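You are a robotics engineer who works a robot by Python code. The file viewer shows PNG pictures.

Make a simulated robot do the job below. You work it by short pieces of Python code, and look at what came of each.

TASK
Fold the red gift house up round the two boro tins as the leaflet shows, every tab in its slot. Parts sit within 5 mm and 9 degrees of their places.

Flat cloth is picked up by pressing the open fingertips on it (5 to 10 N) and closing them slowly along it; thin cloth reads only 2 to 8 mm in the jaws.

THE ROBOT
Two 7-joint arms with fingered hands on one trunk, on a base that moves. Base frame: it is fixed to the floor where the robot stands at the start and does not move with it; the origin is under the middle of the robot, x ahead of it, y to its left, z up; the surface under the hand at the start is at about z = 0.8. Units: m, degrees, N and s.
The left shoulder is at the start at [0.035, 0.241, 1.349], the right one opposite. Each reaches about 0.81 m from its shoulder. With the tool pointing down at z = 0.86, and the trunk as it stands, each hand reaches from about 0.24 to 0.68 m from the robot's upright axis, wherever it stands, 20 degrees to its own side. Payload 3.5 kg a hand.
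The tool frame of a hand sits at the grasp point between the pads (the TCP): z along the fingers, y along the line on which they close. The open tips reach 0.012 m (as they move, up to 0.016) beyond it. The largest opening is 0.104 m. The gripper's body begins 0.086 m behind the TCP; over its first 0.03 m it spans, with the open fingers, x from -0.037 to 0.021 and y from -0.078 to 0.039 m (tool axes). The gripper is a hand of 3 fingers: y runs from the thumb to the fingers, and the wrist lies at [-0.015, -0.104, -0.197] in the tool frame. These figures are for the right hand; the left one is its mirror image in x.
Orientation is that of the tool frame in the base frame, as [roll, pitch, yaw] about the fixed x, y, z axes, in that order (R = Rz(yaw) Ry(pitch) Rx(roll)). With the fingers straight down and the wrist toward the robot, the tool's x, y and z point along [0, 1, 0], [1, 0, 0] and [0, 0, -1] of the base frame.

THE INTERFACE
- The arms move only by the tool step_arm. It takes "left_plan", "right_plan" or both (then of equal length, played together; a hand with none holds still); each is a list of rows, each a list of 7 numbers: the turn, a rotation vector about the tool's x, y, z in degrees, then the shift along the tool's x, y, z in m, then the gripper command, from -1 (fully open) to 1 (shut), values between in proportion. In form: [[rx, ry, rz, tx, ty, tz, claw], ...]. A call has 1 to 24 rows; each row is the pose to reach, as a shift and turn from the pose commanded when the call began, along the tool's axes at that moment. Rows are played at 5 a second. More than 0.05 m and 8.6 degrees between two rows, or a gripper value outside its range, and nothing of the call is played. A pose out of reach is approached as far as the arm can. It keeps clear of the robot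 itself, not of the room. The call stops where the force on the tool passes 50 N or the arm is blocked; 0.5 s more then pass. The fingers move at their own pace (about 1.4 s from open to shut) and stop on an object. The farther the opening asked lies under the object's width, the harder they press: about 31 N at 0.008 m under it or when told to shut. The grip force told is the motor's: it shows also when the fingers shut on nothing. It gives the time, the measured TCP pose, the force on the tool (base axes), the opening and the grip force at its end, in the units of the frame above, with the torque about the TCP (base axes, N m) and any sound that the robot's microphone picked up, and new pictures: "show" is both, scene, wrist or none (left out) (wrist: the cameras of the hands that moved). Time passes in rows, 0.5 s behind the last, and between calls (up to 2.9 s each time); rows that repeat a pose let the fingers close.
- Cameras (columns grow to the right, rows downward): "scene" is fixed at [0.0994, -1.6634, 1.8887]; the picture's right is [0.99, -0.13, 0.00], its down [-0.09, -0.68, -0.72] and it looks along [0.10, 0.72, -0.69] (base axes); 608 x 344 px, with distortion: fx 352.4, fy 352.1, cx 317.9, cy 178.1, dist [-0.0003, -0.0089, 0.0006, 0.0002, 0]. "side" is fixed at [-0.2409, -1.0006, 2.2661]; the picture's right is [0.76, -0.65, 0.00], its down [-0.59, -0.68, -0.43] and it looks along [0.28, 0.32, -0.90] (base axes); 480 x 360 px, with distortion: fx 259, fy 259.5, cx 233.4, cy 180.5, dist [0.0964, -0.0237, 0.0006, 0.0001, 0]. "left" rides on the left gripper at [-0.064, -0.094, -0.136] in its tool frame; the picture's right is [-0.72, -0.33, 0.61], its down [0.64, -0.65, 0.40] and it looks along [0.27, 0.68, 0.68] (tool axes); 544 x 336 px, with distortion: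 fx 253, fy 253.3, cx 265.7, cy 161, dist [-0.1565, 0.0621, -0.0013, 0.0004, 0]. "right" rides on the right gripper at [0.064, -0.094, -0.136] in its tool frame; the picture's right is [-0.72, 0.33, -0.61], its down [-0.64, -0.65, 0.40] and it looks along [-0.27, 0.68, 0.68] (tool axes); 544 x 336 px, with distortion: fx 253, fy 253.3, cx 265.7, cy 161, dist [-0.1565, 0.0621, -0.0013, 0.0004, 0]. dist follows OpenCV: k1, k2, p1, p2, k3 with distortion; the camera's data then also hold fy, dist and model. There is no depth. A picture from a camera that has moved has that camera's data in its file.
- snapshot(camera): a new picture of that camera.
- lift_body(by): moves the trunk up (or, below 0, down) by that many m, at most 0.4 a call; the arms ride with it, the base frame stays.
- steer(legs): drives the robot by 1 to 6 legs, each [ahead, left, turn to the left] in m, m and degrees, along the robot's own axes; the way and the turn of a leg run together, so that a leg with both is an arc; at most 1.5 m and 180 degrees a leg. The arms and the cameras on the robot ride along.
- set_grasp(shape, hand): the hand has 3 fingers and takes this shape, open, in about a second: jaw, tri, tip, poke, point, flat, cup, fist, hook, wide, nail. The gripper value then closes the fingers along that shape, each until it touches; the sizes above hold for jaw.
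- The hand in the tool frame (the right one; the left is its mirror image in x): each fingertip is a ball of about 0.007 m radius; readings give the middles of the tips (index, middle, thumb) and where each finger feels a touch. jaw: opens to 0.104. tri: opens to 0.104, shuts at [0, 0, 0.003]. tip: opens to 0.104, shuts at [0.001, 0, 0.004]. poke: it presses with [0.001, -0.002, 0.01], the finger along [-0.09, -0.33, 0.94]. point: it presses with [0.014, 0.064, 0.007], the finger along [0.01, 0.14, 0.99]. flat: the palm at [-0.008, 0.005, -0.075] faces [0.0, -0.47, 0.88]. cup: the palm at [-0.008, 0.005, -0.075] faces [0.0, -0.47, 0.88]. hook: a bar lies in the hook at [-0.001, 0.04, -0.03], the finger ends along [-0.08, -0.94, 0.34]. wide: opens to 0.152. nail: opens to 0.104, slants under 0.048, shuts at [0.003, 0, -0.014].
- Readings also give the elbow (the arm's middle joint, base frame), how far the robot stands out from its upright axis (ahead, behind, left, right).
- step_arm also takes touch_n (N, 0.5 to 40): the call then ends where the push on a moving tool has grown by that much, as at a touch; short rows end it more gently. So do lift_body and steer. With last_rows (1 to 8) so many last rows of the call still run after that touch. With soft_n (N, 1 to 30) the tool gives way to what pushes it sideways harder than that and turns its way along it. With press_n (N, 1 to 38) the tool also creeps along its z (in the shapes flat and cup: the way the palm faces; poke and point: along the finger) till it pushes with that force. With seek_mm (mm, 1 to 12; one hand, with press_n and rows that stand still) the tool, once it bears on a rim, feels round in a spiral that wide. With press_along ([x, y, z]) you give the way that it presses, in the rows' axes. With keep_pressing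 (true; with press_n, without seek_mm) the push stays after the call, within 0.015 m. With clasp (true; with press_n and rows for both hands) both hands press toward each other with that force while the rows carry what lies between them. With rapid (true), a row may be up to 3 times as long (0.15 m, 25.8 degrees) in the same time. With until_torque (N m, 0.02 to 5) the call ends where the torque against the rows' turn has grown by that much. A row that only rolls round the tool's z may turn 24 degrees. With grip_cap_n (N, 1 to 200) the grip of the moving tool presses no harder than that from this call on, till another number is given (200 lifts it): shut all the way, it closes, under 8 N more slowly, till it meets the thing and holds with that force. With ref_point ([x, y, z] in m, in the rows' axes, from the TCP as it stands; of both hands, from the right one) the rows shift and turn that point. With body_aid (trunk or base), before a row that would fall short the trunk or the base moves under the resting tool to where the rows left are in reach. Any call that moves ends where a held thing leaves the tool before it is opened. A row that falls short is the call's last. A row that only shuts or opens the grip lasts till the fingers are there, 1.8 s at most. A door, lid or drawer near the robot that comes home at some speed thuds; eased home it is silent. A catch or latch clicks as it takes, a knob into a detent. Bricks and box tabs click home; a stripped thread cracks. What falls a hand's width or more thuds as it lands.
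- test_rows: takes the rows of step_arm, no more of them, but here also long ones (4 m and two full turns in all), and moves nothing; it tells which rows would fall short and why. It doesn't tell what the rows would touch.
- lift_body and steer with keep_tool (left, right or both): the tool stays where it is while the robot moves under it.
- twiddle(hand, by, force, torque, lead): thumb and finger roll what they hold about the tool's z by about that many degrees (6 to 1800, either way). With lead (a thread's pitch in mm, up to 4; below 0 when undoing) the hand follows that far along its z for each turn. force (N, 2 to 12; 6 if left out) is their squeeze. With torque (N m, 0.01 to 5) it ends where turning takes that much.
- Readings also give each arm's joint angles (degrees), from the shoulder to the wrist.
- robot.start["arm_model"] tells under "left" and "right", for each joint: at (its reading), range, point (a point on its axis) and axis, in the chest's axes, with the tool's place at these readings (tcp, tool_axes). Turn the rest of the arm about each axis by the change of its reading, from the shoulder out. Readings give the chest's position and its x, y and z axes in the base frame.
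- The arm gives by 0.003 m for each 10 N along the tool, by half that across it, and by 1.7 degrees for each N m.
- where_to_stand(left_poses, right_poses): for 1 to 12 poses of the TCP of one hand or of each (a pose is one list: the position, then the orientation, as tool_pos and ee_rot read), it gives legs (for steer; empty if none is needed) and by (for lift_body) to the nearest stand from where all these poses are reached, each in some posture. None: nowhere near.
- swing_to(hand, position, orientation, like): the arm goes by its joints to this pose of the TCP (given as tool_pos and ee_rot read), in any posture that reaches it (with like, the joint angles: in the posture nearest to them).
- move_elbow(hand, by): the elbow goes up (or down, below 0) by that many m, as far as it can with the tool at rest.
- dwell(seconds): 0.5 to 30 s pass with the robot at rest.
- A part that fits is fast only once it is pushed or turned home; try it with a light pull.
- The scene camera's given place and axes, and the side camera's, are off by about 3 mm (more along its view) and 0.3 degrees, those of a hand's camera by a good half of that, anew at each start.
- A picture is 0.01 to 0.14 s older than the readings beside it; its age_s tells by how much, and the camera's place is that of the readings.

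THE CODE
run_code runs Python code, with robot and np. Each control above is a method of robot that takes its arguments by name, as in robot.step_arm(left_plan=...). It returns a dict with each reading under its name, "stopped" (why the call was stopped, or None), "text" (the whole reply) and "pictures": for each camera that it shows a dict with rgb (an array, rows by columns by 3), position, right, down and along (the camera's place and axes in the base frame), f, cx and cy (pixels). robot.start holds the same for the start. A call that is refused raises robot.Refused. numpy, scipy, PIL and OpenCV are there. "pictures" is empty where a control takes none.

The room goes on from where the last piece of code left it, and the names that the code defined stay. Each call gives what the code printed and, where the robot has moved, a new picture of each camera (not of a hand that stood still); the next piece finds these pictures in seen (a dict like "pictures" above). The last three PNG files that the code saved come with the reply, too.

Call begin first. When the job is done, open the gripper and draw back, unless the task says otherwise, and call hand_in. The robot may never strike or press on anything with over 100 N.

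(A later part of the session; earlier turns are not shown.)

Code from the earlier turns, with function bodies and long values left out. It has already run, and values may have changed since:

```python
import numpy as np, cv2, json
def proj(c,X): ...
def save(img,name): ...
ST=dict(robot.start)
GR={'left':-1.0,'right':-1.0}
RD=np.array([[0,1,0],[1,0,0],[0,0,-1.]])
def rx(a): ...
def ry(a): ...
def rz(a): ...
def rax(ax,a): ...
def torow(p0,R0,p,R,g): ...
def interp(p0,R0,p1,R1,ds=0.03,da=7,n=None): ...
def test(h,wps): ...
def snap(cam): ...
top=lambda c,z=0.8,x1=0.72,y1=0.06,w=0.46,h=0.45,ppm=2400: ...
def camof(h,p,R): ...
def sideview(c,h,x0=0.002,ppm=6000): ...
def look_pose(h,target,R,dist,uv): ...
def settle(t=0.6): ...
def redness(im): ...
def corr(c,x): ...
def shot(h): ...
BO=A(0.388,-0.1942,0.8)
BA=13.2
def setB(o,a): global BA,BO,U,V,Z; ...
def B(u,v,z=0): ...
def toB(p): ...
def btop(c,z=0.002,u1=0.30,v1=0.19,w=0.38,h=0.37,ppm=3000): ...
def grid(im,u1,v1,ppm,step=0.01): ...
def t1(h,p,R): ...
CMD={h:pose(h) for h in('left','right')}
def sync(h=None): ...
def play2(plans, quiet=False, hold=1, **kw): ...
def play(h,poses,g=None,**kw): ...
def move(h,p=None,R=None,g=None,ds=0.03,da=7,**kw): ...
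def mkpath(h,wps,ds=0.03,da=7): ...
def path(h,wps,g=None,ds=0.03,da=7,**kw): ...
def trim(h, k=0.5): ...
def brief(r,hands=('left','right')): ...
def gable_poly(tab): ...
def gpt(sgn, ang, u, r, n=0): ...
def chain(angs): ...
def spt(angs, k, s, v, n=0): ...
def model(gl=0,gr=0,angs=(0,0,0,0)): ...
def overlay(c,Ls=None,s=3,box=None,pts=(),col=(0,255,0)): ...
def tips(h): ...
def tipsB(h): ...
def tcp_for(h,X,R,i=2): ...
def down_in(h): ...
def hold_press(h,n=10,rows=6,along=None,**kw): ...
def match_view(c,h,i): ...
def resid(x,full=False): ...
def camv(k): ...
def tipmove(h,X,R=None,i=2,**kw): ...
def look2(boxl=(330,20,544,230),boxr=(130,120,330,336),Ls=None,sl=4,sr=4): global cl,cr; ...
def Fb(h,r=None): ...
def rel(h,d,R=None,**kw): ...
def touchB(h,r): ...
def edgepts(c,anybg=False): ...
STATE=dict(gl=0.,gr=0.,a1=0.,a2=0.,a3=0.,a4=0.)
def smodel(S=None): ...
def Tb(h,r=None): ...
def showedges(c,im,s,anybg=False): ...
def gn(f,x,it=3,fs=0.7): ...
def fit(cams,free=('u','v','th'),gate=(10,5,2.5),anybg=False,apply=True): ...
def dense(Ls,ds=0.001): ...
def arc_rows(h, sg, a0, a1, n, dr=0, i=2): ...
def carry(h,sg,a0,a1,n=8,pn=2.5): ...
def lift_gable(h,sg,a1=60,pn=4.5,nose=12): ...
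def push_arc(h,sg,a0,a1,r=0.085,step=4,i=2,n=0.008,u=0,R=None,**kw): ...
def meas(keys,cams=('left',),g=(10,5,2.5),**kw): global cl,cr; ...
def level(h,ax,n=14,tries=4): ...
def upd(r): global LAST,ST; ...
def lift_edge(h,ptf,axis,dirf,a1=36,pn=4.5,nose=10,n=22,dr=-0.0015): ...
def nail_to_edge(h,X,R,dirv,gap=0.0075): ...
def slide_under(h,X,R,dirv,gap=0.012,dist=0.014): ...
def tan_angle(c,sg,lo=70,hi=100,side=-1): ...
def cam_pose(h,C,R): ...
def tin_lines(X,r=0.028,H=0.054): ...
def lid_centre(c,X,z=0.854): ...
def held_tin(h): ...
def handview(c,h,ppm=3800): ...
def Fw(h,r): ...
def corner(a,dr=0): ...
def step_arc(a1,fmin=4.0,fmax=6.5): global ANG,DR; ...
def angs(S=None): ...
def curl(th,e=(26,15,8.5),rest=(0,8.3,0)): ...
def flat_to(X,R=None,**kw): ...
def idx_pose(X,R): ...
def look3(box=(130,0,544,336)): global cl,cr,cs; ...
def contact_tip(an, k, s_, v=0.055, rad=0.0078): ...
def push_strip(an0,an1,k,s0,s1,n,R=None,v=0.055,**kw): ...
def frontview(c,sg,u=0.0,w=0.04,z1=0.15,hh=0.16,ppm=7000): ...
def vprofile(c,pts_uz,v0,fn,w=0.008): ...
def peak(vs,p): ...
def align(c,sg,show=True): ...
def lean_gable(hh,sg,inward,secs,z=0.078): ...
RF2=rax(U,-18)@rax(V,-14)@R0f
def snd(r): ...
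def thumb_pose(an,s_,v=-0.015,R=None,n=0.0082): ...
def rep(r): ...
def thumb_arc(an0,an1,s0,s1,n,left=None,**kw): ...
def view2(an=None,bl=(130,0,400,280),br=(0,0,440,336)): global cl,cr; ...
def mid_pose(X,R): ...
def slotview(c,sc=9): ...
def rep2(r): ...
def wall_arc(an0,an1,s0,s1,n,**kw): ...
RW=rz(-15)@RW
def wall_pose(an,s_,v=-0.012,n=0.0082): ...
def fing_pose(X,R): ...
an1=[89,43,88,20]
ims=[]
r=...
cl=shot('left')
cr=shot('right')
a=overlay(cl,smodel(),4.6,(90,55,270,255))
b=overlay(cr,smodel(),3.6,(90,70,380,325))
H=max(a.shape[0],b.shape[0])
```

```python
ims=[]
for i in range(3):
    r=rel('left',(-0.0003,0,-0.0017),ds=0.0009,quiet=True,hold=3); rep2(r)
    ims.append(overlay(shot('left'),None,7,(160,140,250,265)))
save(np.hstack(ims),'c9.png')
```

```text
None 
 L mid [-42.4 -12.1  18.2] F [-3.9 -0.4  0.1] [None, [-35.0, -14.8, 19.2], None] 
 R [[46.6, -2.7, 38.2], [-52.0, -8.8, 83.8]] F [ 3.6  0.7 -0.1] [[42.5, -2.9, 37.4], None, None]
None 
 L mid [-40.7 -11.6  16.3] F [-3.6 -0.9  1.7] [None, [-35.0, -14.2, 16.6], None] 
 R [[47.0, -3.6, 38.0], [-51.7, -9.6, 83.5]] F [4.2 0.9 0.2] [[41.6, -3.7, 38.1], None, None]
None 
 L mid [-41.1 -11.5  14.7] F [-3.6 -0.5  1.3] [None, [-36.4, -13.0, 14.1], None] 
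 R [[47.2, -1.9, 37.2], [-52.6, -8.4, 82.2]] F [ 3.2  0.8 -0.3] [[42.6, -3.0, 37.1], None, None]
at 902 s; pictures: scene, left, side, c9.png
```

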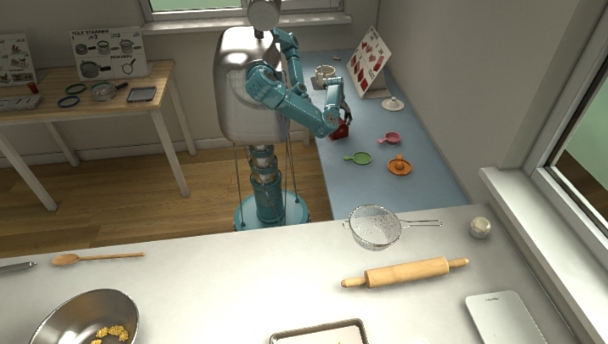

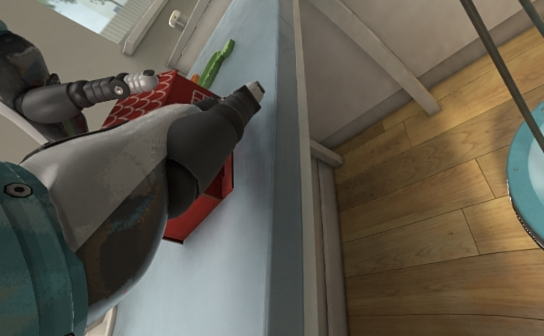

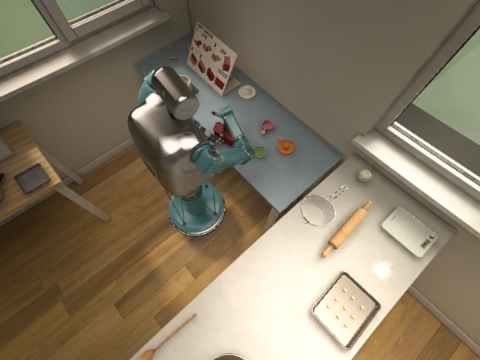

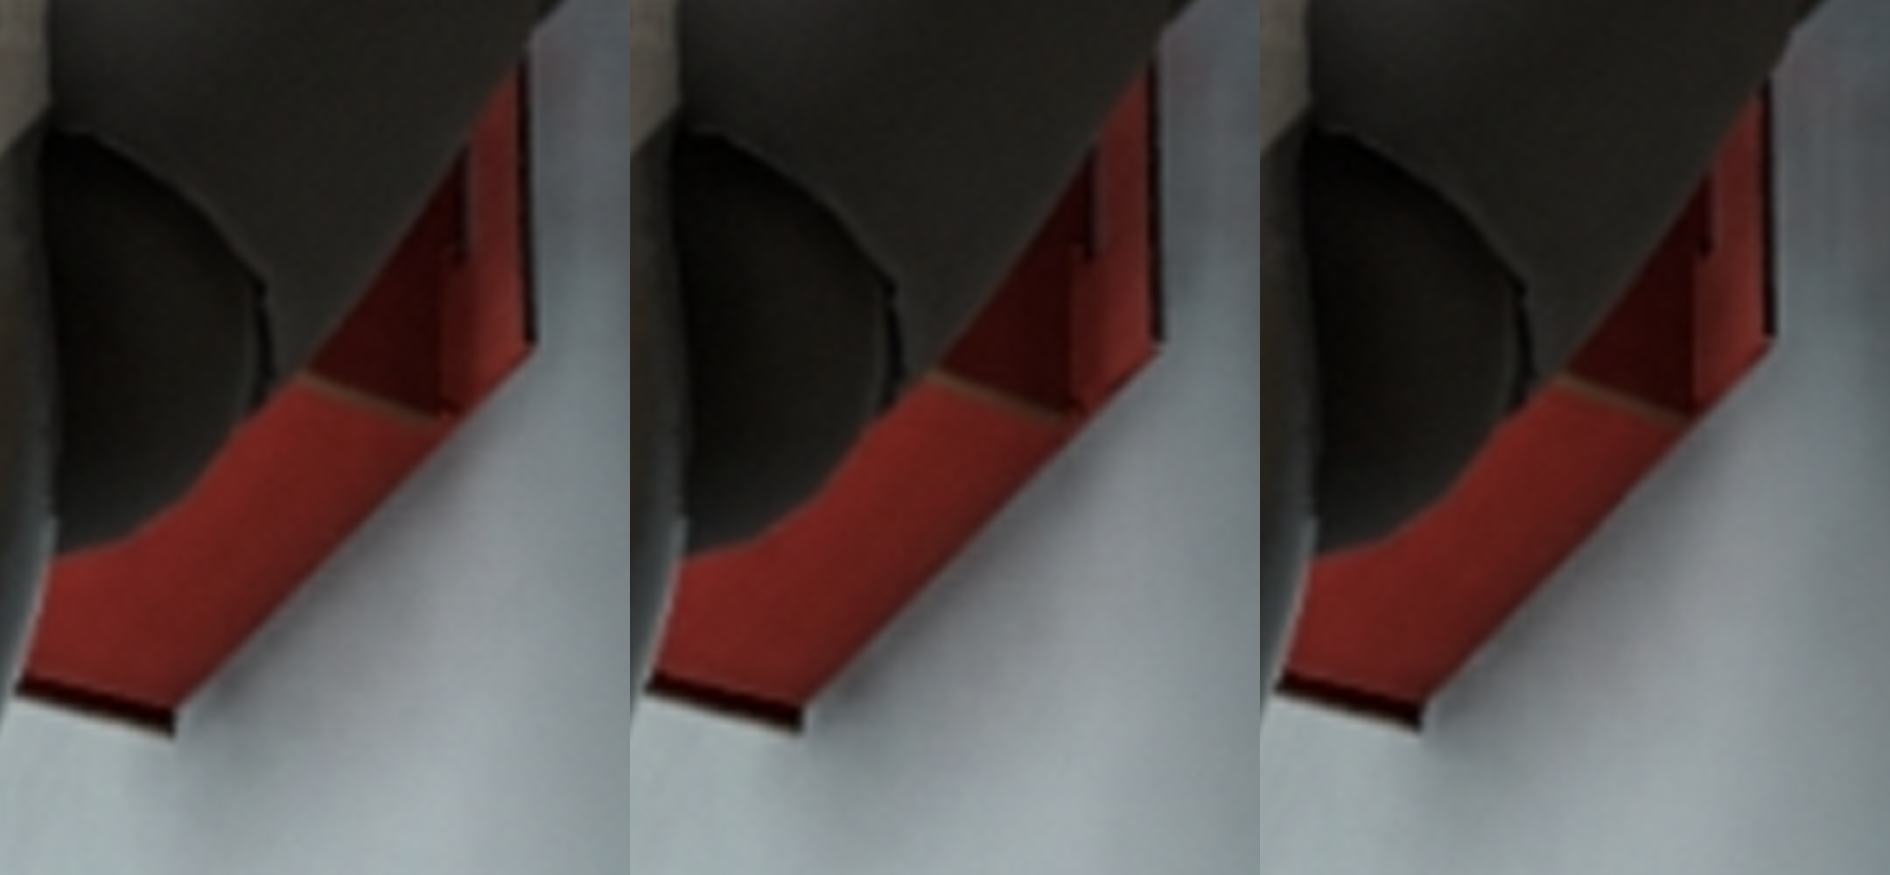

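```python
ims=[]
for i in range(2):
    r=rel('left',(0.0,0,-0.0015),ds=0.0008,quiet=True,hold=3); rep2(r)
    ims.append(overlay(shot('left'),None,7,(160,140,250,265)))
cr=shot('right'); b=overlay(cr,None,3,(90,60,380,325))
ims.append(np.pad(b,((0,875-b.shape[0]),(0,0),(0,0)))[:,:720])
save(np.hstack(ims),'d1.png'); print([k for k in LAST]); print(r['text'][-600:])
```

```text
None 
 L mid [-39.7 -11.7  13.4] F [-3.6  0.2  1.4] [None, [-34.8, -12.8, 13.5], None] 
 R [[47.6, -1.9, 36.2], [-52.3, -8.1, 82.4]] F [ 3.3  0.5 -0.1] [[42.8, -2.8, 35.8], None, None]
None 
 L mid [-41.7 -11.9  11.7] F [-2.7 -0.9  1. ] [None, [-36.1, -13.1, 12.1], None] 
 R [[47.9, -2.7, 37.2], [-52.3, -8.1, 82.4]] F [3.3 0.4 0. ] [[42.0, -3.8, 36.5], None, None]
  >> heard: click, click
['stopped', 'text', 'taken']
hape: jaw
right_fingertips: [[0.0056, 0.0512, 0.0038], [-0.0109, 0.0595, 0.0038], [0.0006, -0.0587, 0.0021]]
right_touch: [[0.0045, 0.0461, 0.0068], -, -]
right_joint angles: [53.7, 3.8, -73.3, 90.2, 35.7, -93.6, 61.5]
right_elbow: [0.2821, -0.4865, 1.0576]
left joints allow a turn about the tool's z of: [40.0, -160.0]
trunk travel left (down, up): [-0.347, 0.408]
robot x, y, heading: [-0.0, -0.2475, -1.1]
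stands out: [0.473, 0.24, 0.54, 0.303]
chest position: [0.0341, -0.2477, 1.2525]
chest axes: [[0.9954, -0.0215, -0.0935], [0.0216, 0.9998, 0.0], [0.0935, -0.002, 0.9956]]
heard: click, click
at 906 s; pictures: scene, left, side, d1.png
```

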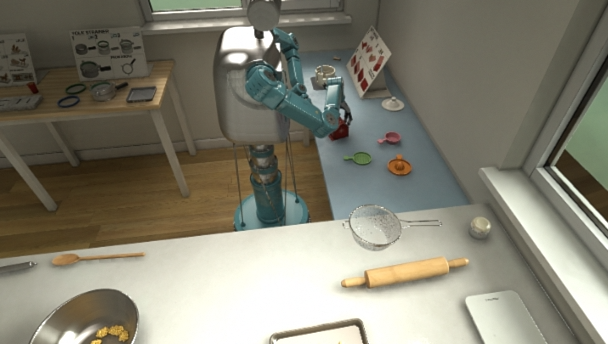

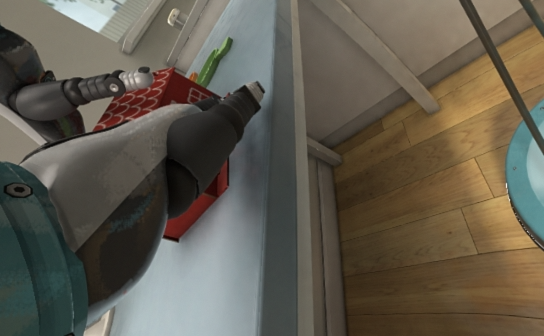

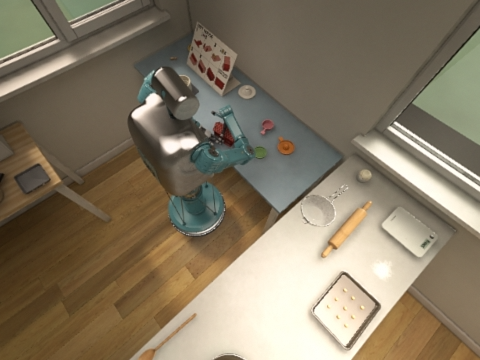

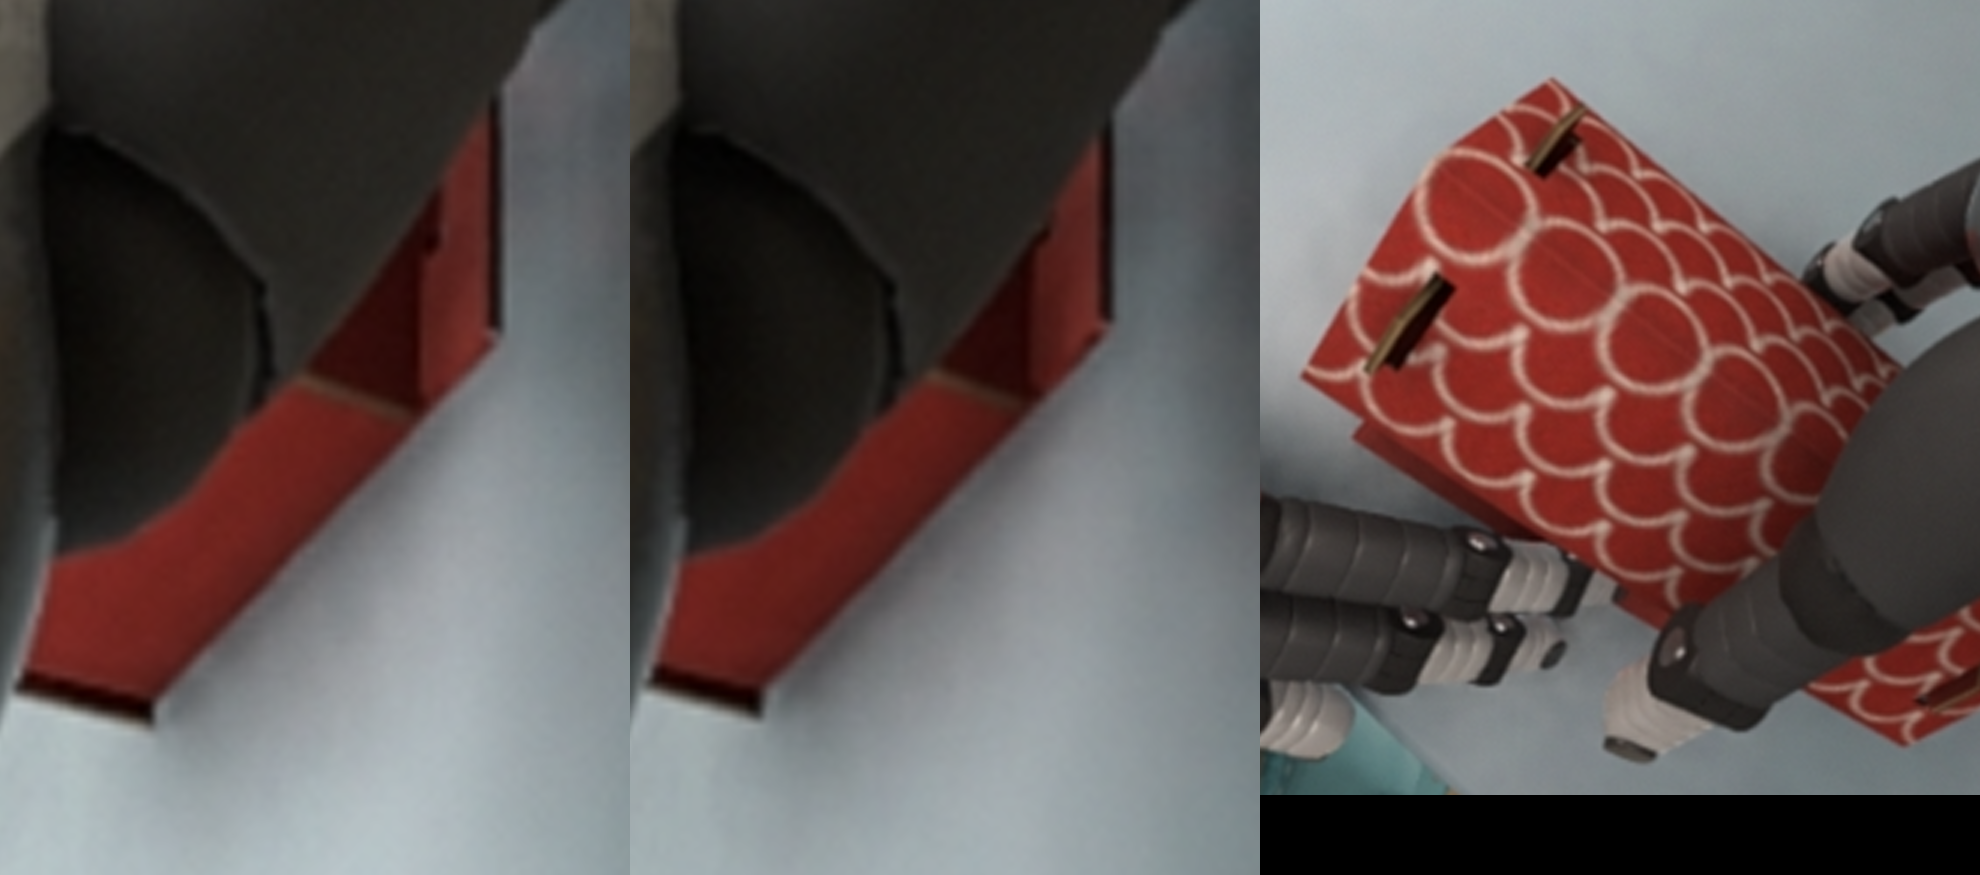

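```python
def both(dl,dr,n,hold=3):
    pl,Rl=CMD['left']; pr,Rr=CMD['right']; ts=np.linspace(0,1,n+1)[1:]
    f=lambda d:d[0]*U+d[1]*V+d[2]*Z
    r=play2({'left':[(pl+f(dl)*t,Rl) for t in ts],'right':[(pr+f(dr)*t,Rr) for t in ts]},quiet=True,hold=hold); rep2(r); return r
r=both((-0.008,0,0.001),(0.004,0,0),8)
r=both((-0.02,0,0.004),(0.004,0,0.004),6)
r=path('left',[mid_pose(B(-0.08,0.0,0.03),RW),mid_pose(B(-0.085,0.12,0.05),RW),mid_pose(B(0.04,0.135,0.10),RF2)],ds=0.015,quiet=True,hold=2); snd(r)
r=rel('right',(0.008,0,0.03),ds=0.006,quiet=True); snd(r)
r=move('right',B(0.0,-0.02,0.15),rz(BA)@RD,ds=0.015,quiet=True,hold=3); snd(r)
settle(3)
cl=shot('left'); cr=shot('right')
STATE.update(a1=90.,a2=45.,a3=90.,a4=45.)
setB(BO+0.004*U,BA)
fit([cl,cr],('u','v','th'),gate=(8,4,2))
a=overlay(cl,None,6,(210,25,370,180)); b=overlay(cr,None,4,(70,110,320,336)); H=max(a.shape[0],b.shape[0])
save(np.hstack([np.pad(x,((0,H-x.shape[0]),(0,0),(0,0))) for x in(a,b)]),'d2.png')
a=overlay(cl,smodel(),6,(210,25,370,180)); b=overlay(cr,smodel(),4,(70,110,320,336)); H=max(a.shape[0],b.shape[0])
save(np.hstack([np.pad(x,((0,H-x.shape[0]),(0,0),(0,0))) for x in(a,b)]),'d3.png')
```

```text
None 
 L mid [-48.  -11.   11.7] F [-0.1 -0.  -0.1] [] 
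 R [[60.2, -3.6, 35.5], [-47.9, -9.3, 83.8]] F [ 0.1 -0.2 -0. ] []
None 
 L mid [-67.   -8.2  12.2] F [-0.4  0.2 -0. ] [] 
 R [[63.0, -2.5, 37.5], [-45.0, -8.4, 85.8]] F [ 0.  -0.2  0.1] []
fit {'u': -4.35, 'v': -0.16, 'th': 2.44} n [129, 89] / [129, 89] rms 0.53 BO [ 0.3828 -0.1977  0.8   ] BA 14.06 {'gl': 90.0, 'gr': 90.0, 'a1': 90.0, 'a2': 45.0, 'a3': 90.0, 'a4': 45.0}
at 921 s; pictures: scene, right, left, side, d2.png, d3.png
```

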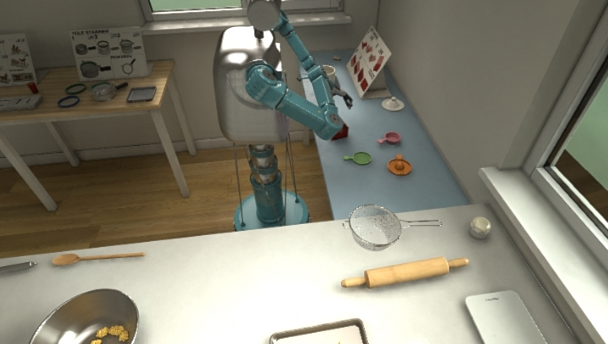

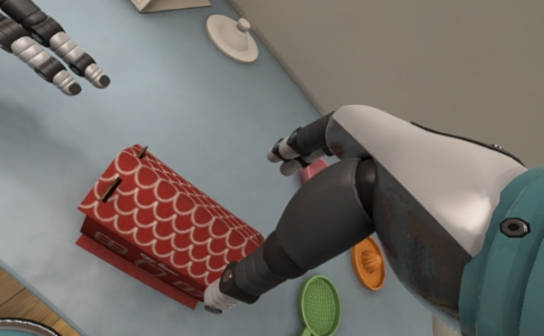

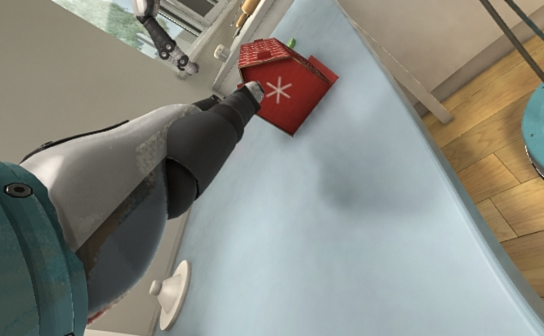

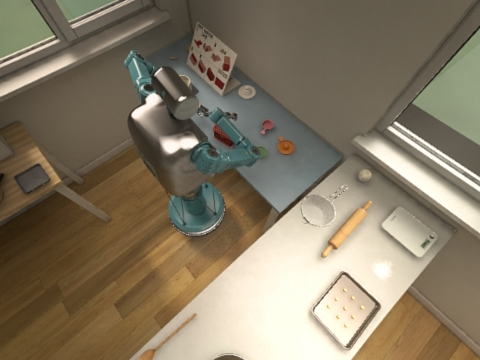

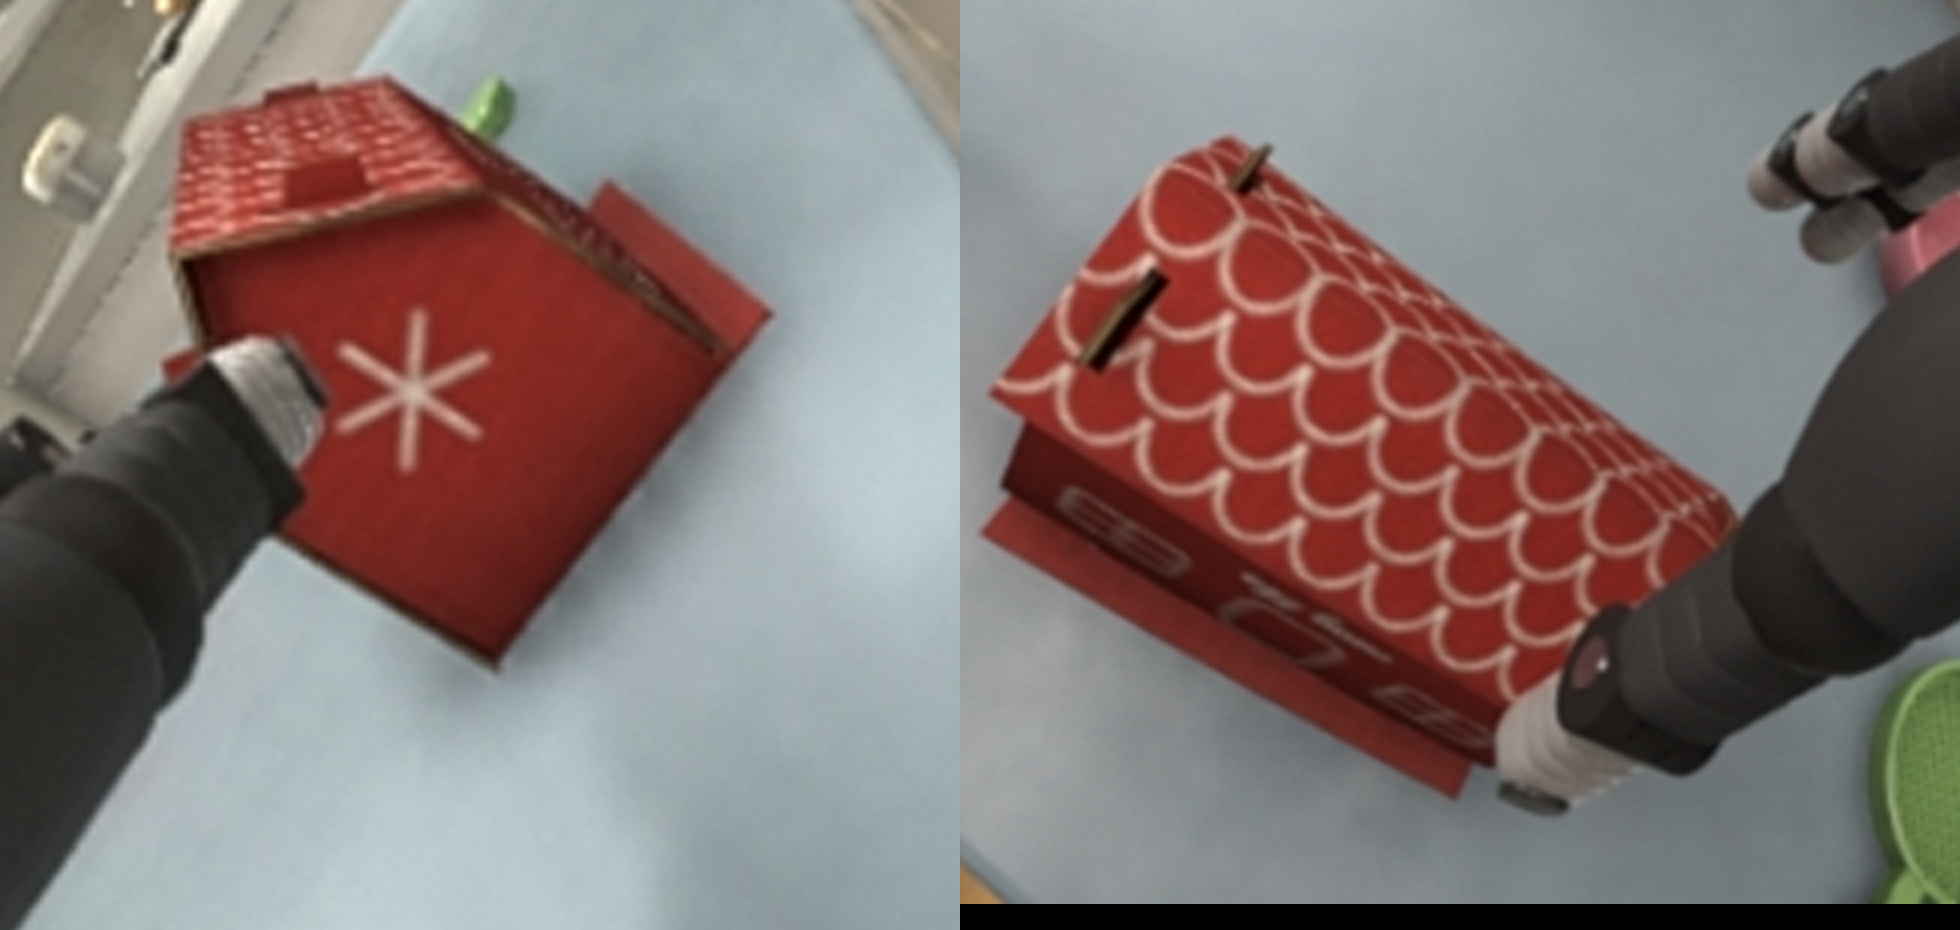

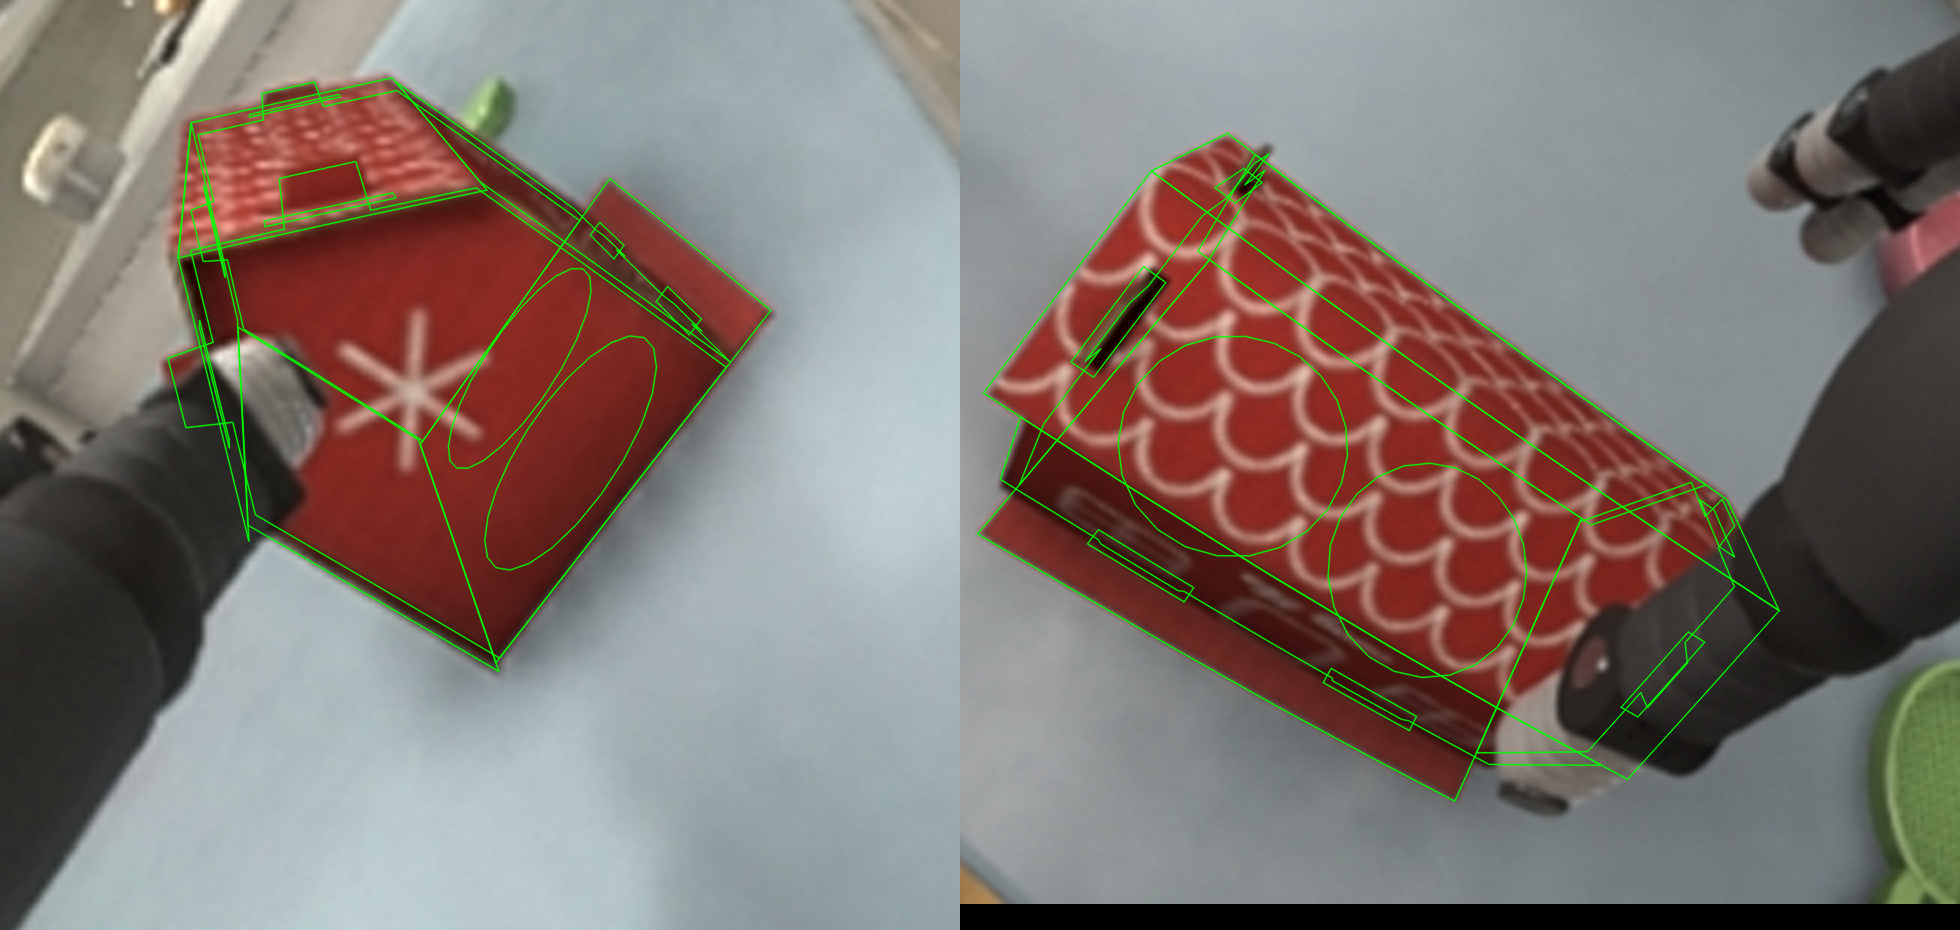

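```python
r=move('right',B(0.03,-0.13,0.15),rz(BA)@RD,ds=0.02,quiet=True,hold=3); snd(r); settle(1)
cA=shot('right')
r=move('right',B(0.06,-0.11,0.13),rz(BA+50)@RD,ds=0.02,quiet=True,hold=3); snd(r); settle(1)
cB=shot('right')
r=move('left',*mid_pose(B(0.075,0.15,0.13),RF2),ds=0.02,quiet=True,hold=3); settle(1); cl=shot('left')
S=fit([cl,cA,cB],('u','v','th','a1','a2','a3','a4'),gate=(4,2.5,2),apply=False)
def crop(c,sc=4.5,m=None,w=75):
    q=proj(c,B(0,0,0.05))[0]; x,y=int(np.clip(q[0],w,544-w)),int(np.clip(q[1],w+15,336-w-15)); return overlay(c,m,sc,(x-w,y-w-15,x+w,y+w+15))
save(np.hstack([crop(cl,4),crop(cA,4),crop(cB,4)]),'d4.png')
save(np.hstack([crop(cl,4,smodel()),crop(cA,4,smodel()),crop(cB,4,smodel())]),'d5.png')
```

```text
fit {'u': -0.13, 'v': 4.0, 'th': 0.11, 'a1': -1.19, 'a2': -0.19, 'a3': -0.88, 'a4': 0.3} n [142, 11, 146] / [142, 16, 153] rms 0.44 BO [ 0.3817 -0.1939  0.8   ] BA 14.17 {'gl': 90.0, 'gr': 90.0, 'a1': 88.8, 'a2': 44.8, 'a3': 89.1, 'a4': 45.3}
at 929 s; pictures: scene, right, left, side, d4.png, d5.png
```

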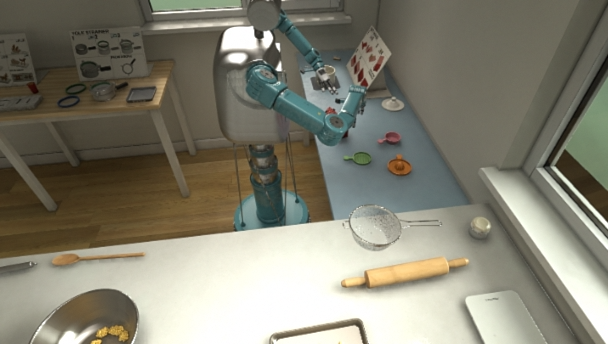

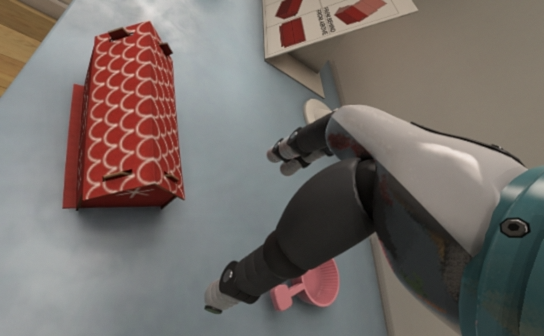

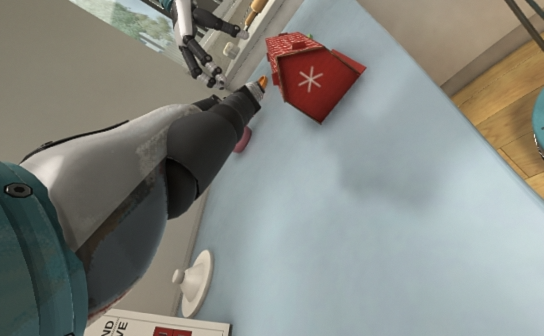

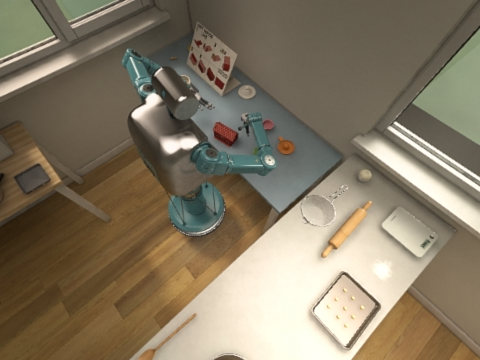

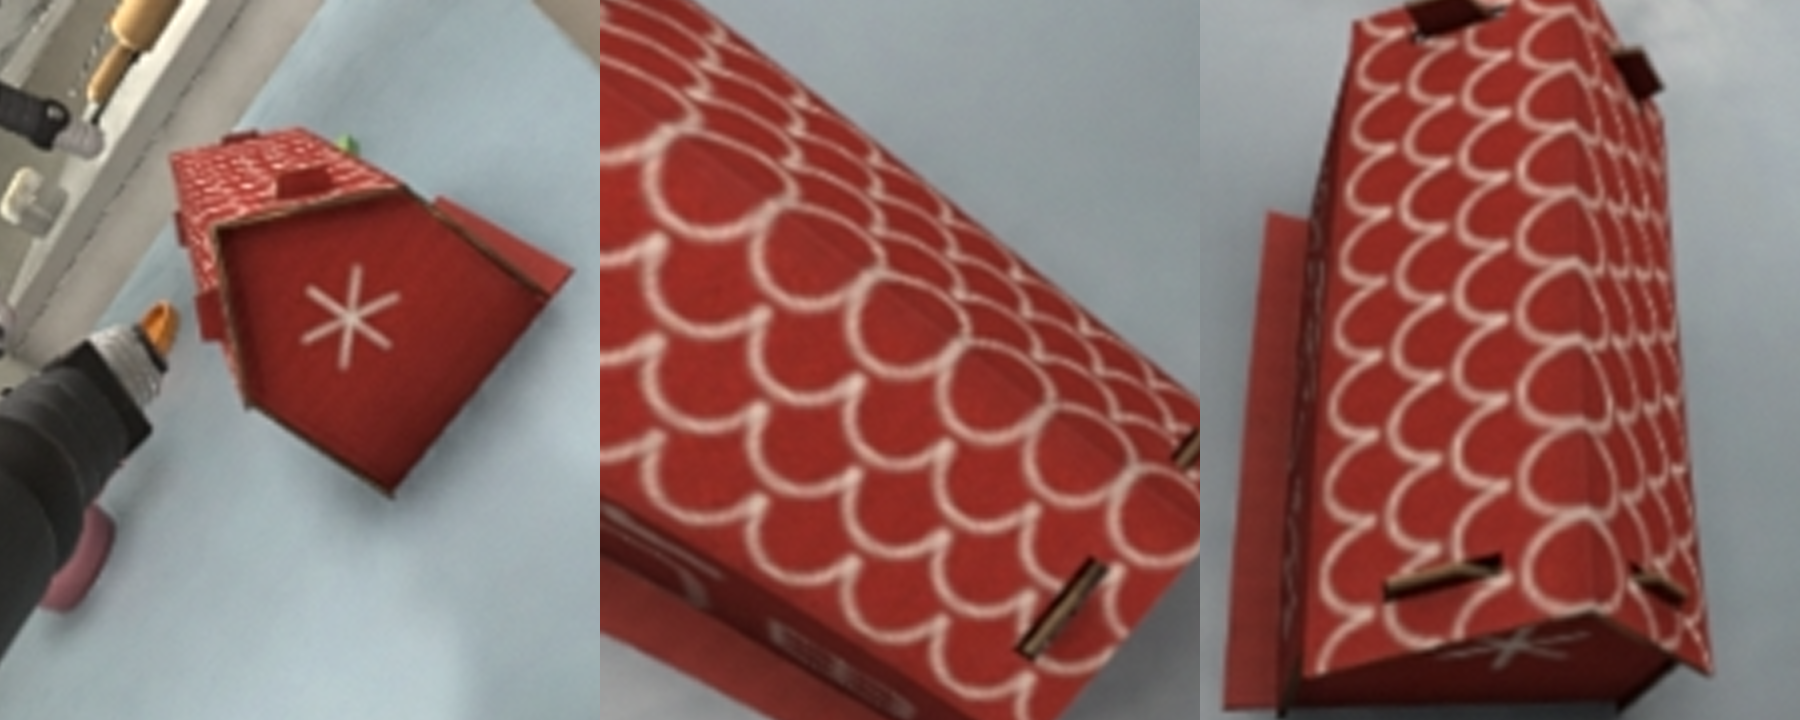

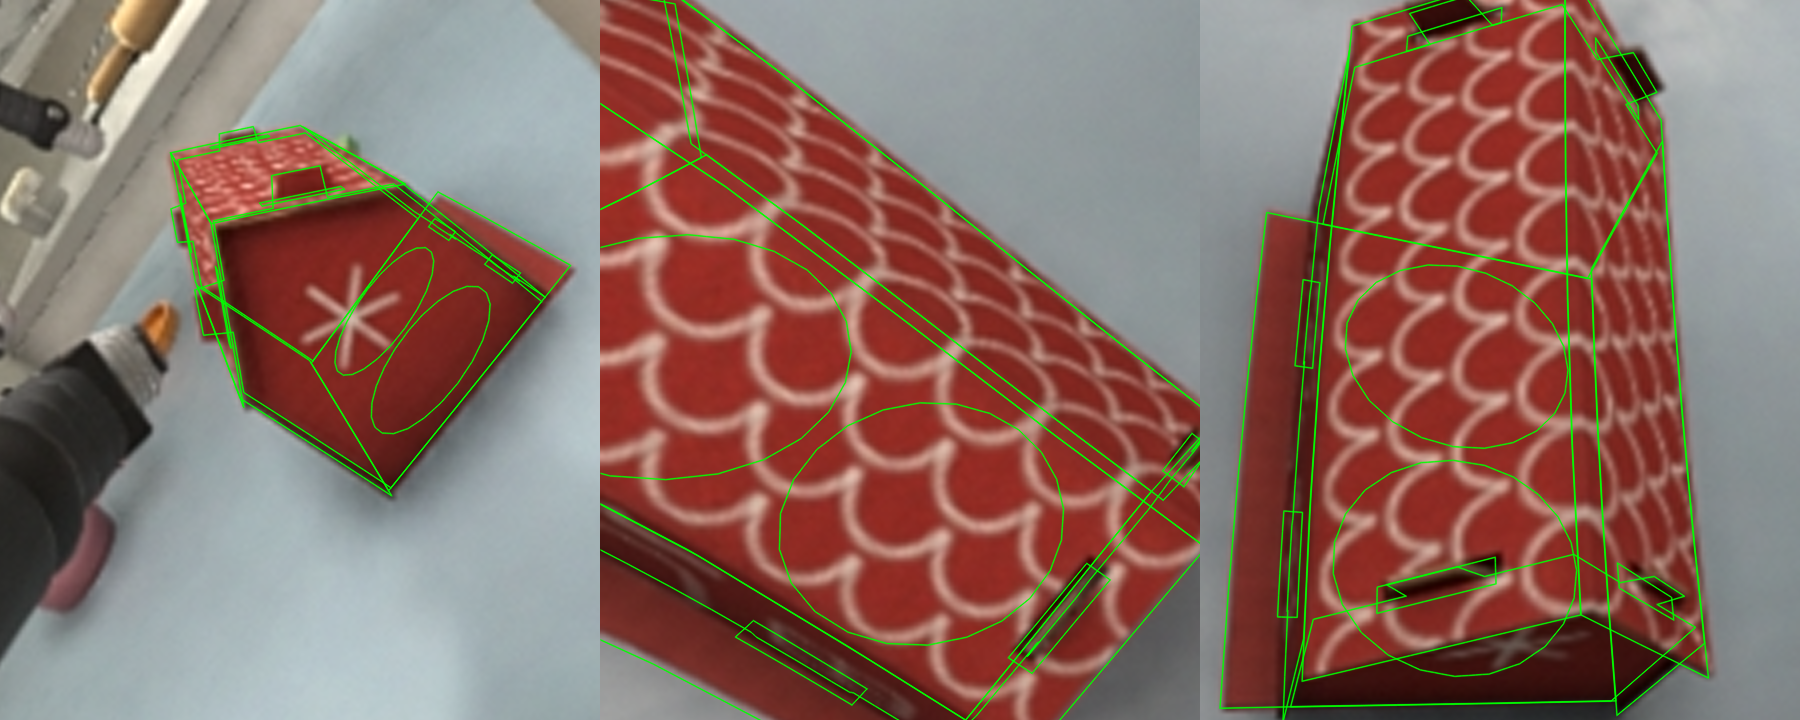

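```python
r=path('right',[(B(0.04,-0.15,0.21),rz(BA+20)@RD),(B(0.03,-0.14,0.24),rz(BA)@RD)],g=-1,ds=0.025,quiet=True,hold=2); snd(r)
r=rel('left',(0,0.02,0.09),ds=0.025,quiet=True,hold=2); snd(r)
upd(robot.set_grasp(shape='jaw',hand='left')); GR['left']=-1; sync('left')
r=upd(robot.dwell(seconds=20)); snd(r)
print(tipsB('left'),tipsB('right'))
cr=shot('right'); cl=shot('left'); cs=shot('scene'); cd=shot('side')
S=fit([cl,cr],('u','v','th','a1','a2','a3','a4'),gate=(4,2.5,2),apply=False)
s0=robot.start['pictures']['scene']; d0=robot.start['pictures']['side']
save(np.hstack([overlay(s0,None,4,(280,10,500,230)),overlay(cs,None,4,(280,10,500,230))]),'e1.png')
save(np.hstack([overlay(cl,None,1.7,(0,0,544,336)),overlay(cr,None,1.7,(0,0,544,336))]),'e2.png')
```

```text
[[ 63.5 208.7 179.6]
 [ 79.8 207.5 183. ]
 [ 68.  320.4 144.9]] [[  90.1 -134.9  240.1]
 [  89.9 -151.5  239.3]
 [ -28.3 -139.8  239.9]]
fit {'u': 0.94, 'v': -0.21, 'th': 0.26, 'a1': -0.38, 'a2': -3.21, 'a3': -1.21, 'a4': 1.16} n [151, 16] / [151, 16] rms 0.31 BO [ 0.3837 -0.1977  0.8   ] BA 14.32 {'gl': 90.0, 'gr': 90.0, 'a1': 89.6, 'a2': 41.8, 'a3': 88.8, 'a4': 46.2}
at 954 s; pictures: scene, right, left, side, e1.png, e2.png
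```

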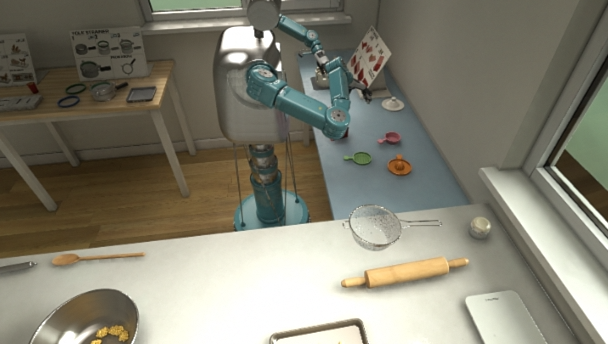

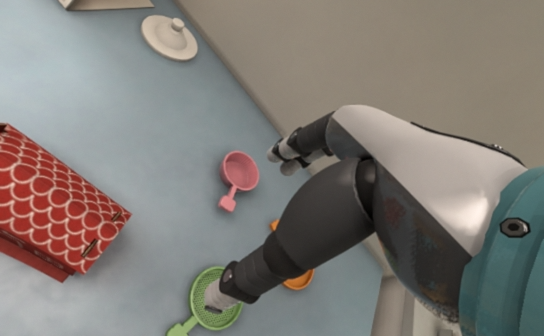

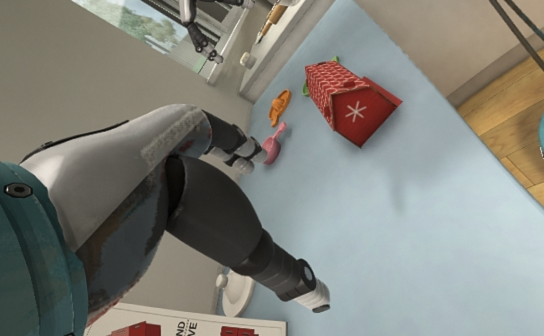

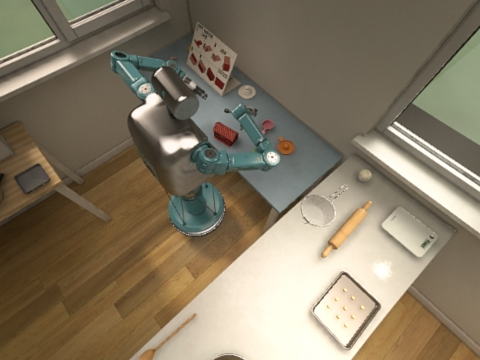

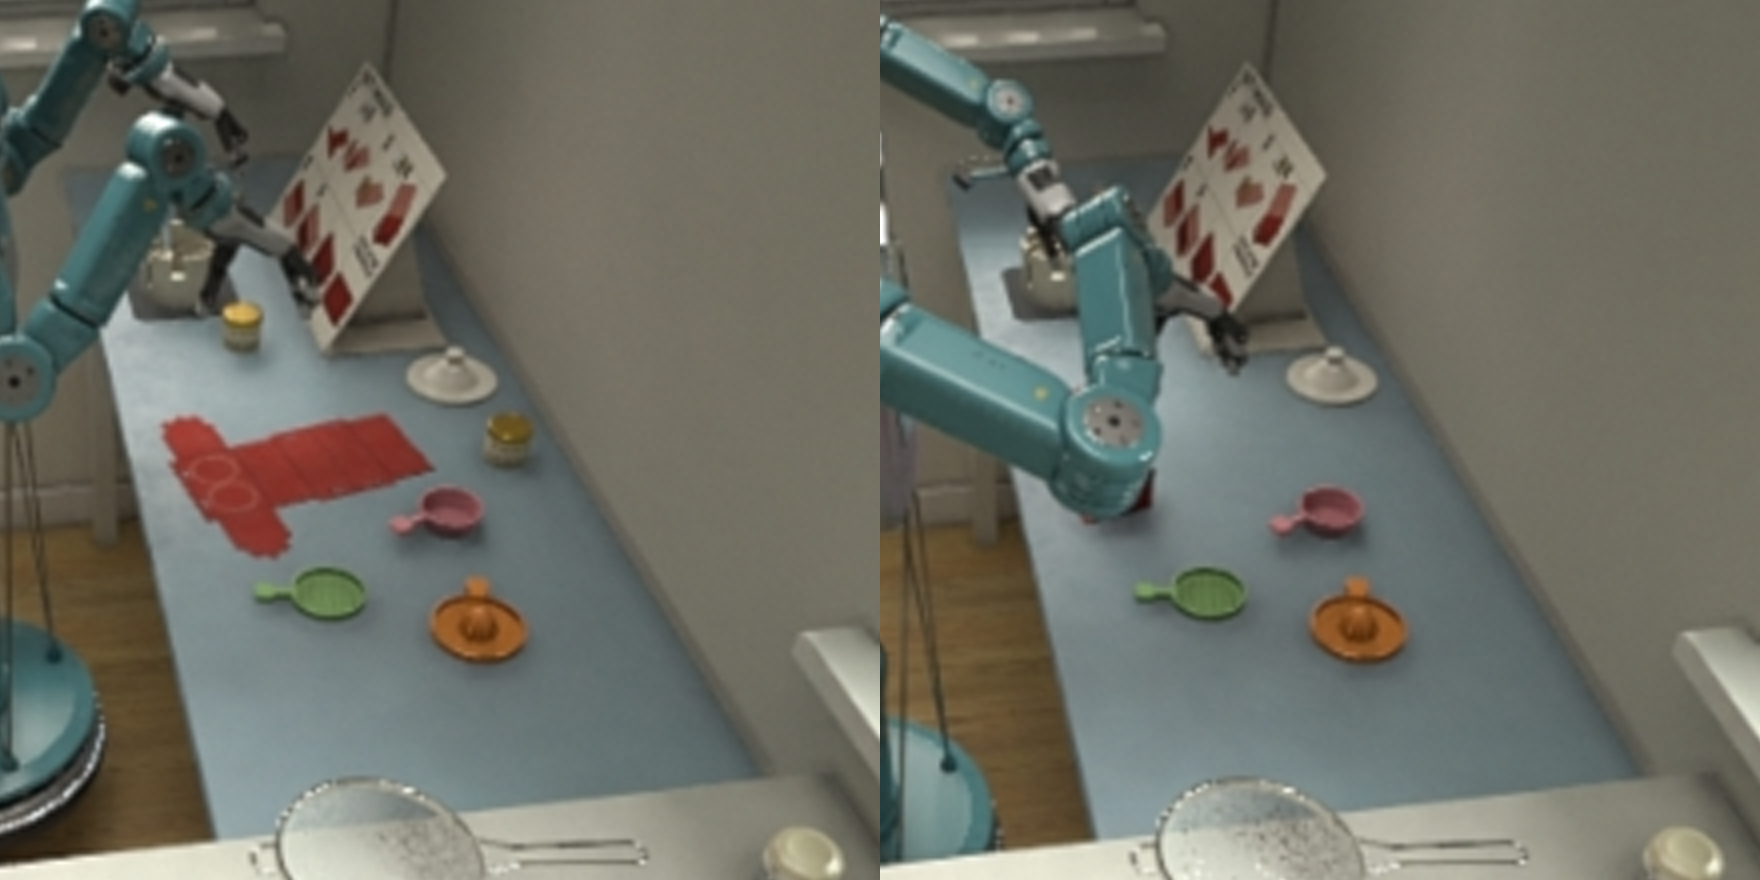

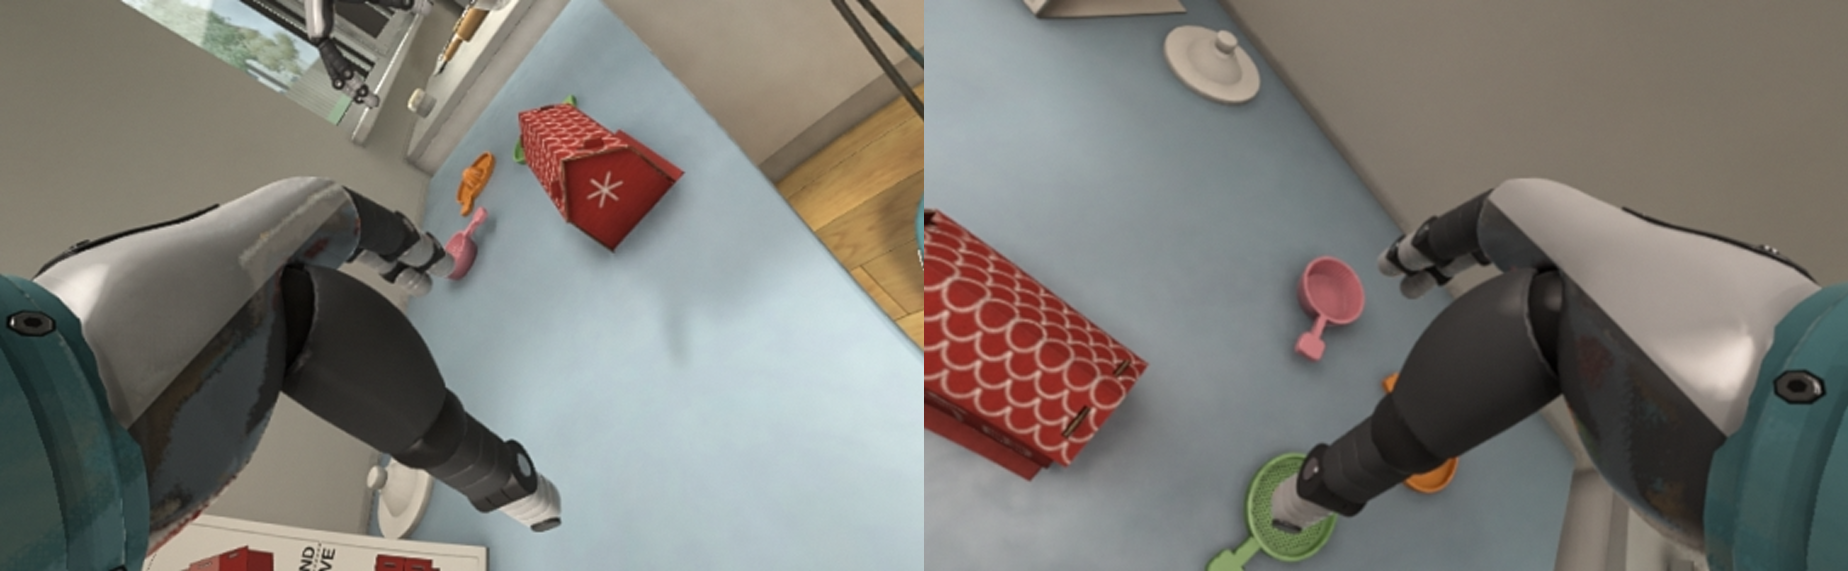

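```python
fit([cl,cr],('u','v','th'),gate=(4,2.5,2))
a=overlay(cl,None,7,(290,45,415,160)); b=overlay(cl,smodel(),7,(290,45,415,160))
save(np.hstack([a,b]),'e3.png')
save(np.hstack([overlay(cr,None,5,(0,110,150,295)),overlay(cr,smodel(),5,(0,110,150,295))]),'e4.png'); print(ST.get('heard'))
```

```text
fit {'u': 1.06, 'v': -0.35, 'th': 0.18} n [151, 16] / [151, 16] rms 0.52 BO [ 0.3839 -0.1978  0.8   ] BA 14.24 {'gl': 90.0, 'gr': 90.0, 'a1': 90.0, 'a2': 45.0, 'a3': 90.0, 'a4': 45.0}
click, click
at 954 s; pictures: e3.png, e4.png
```

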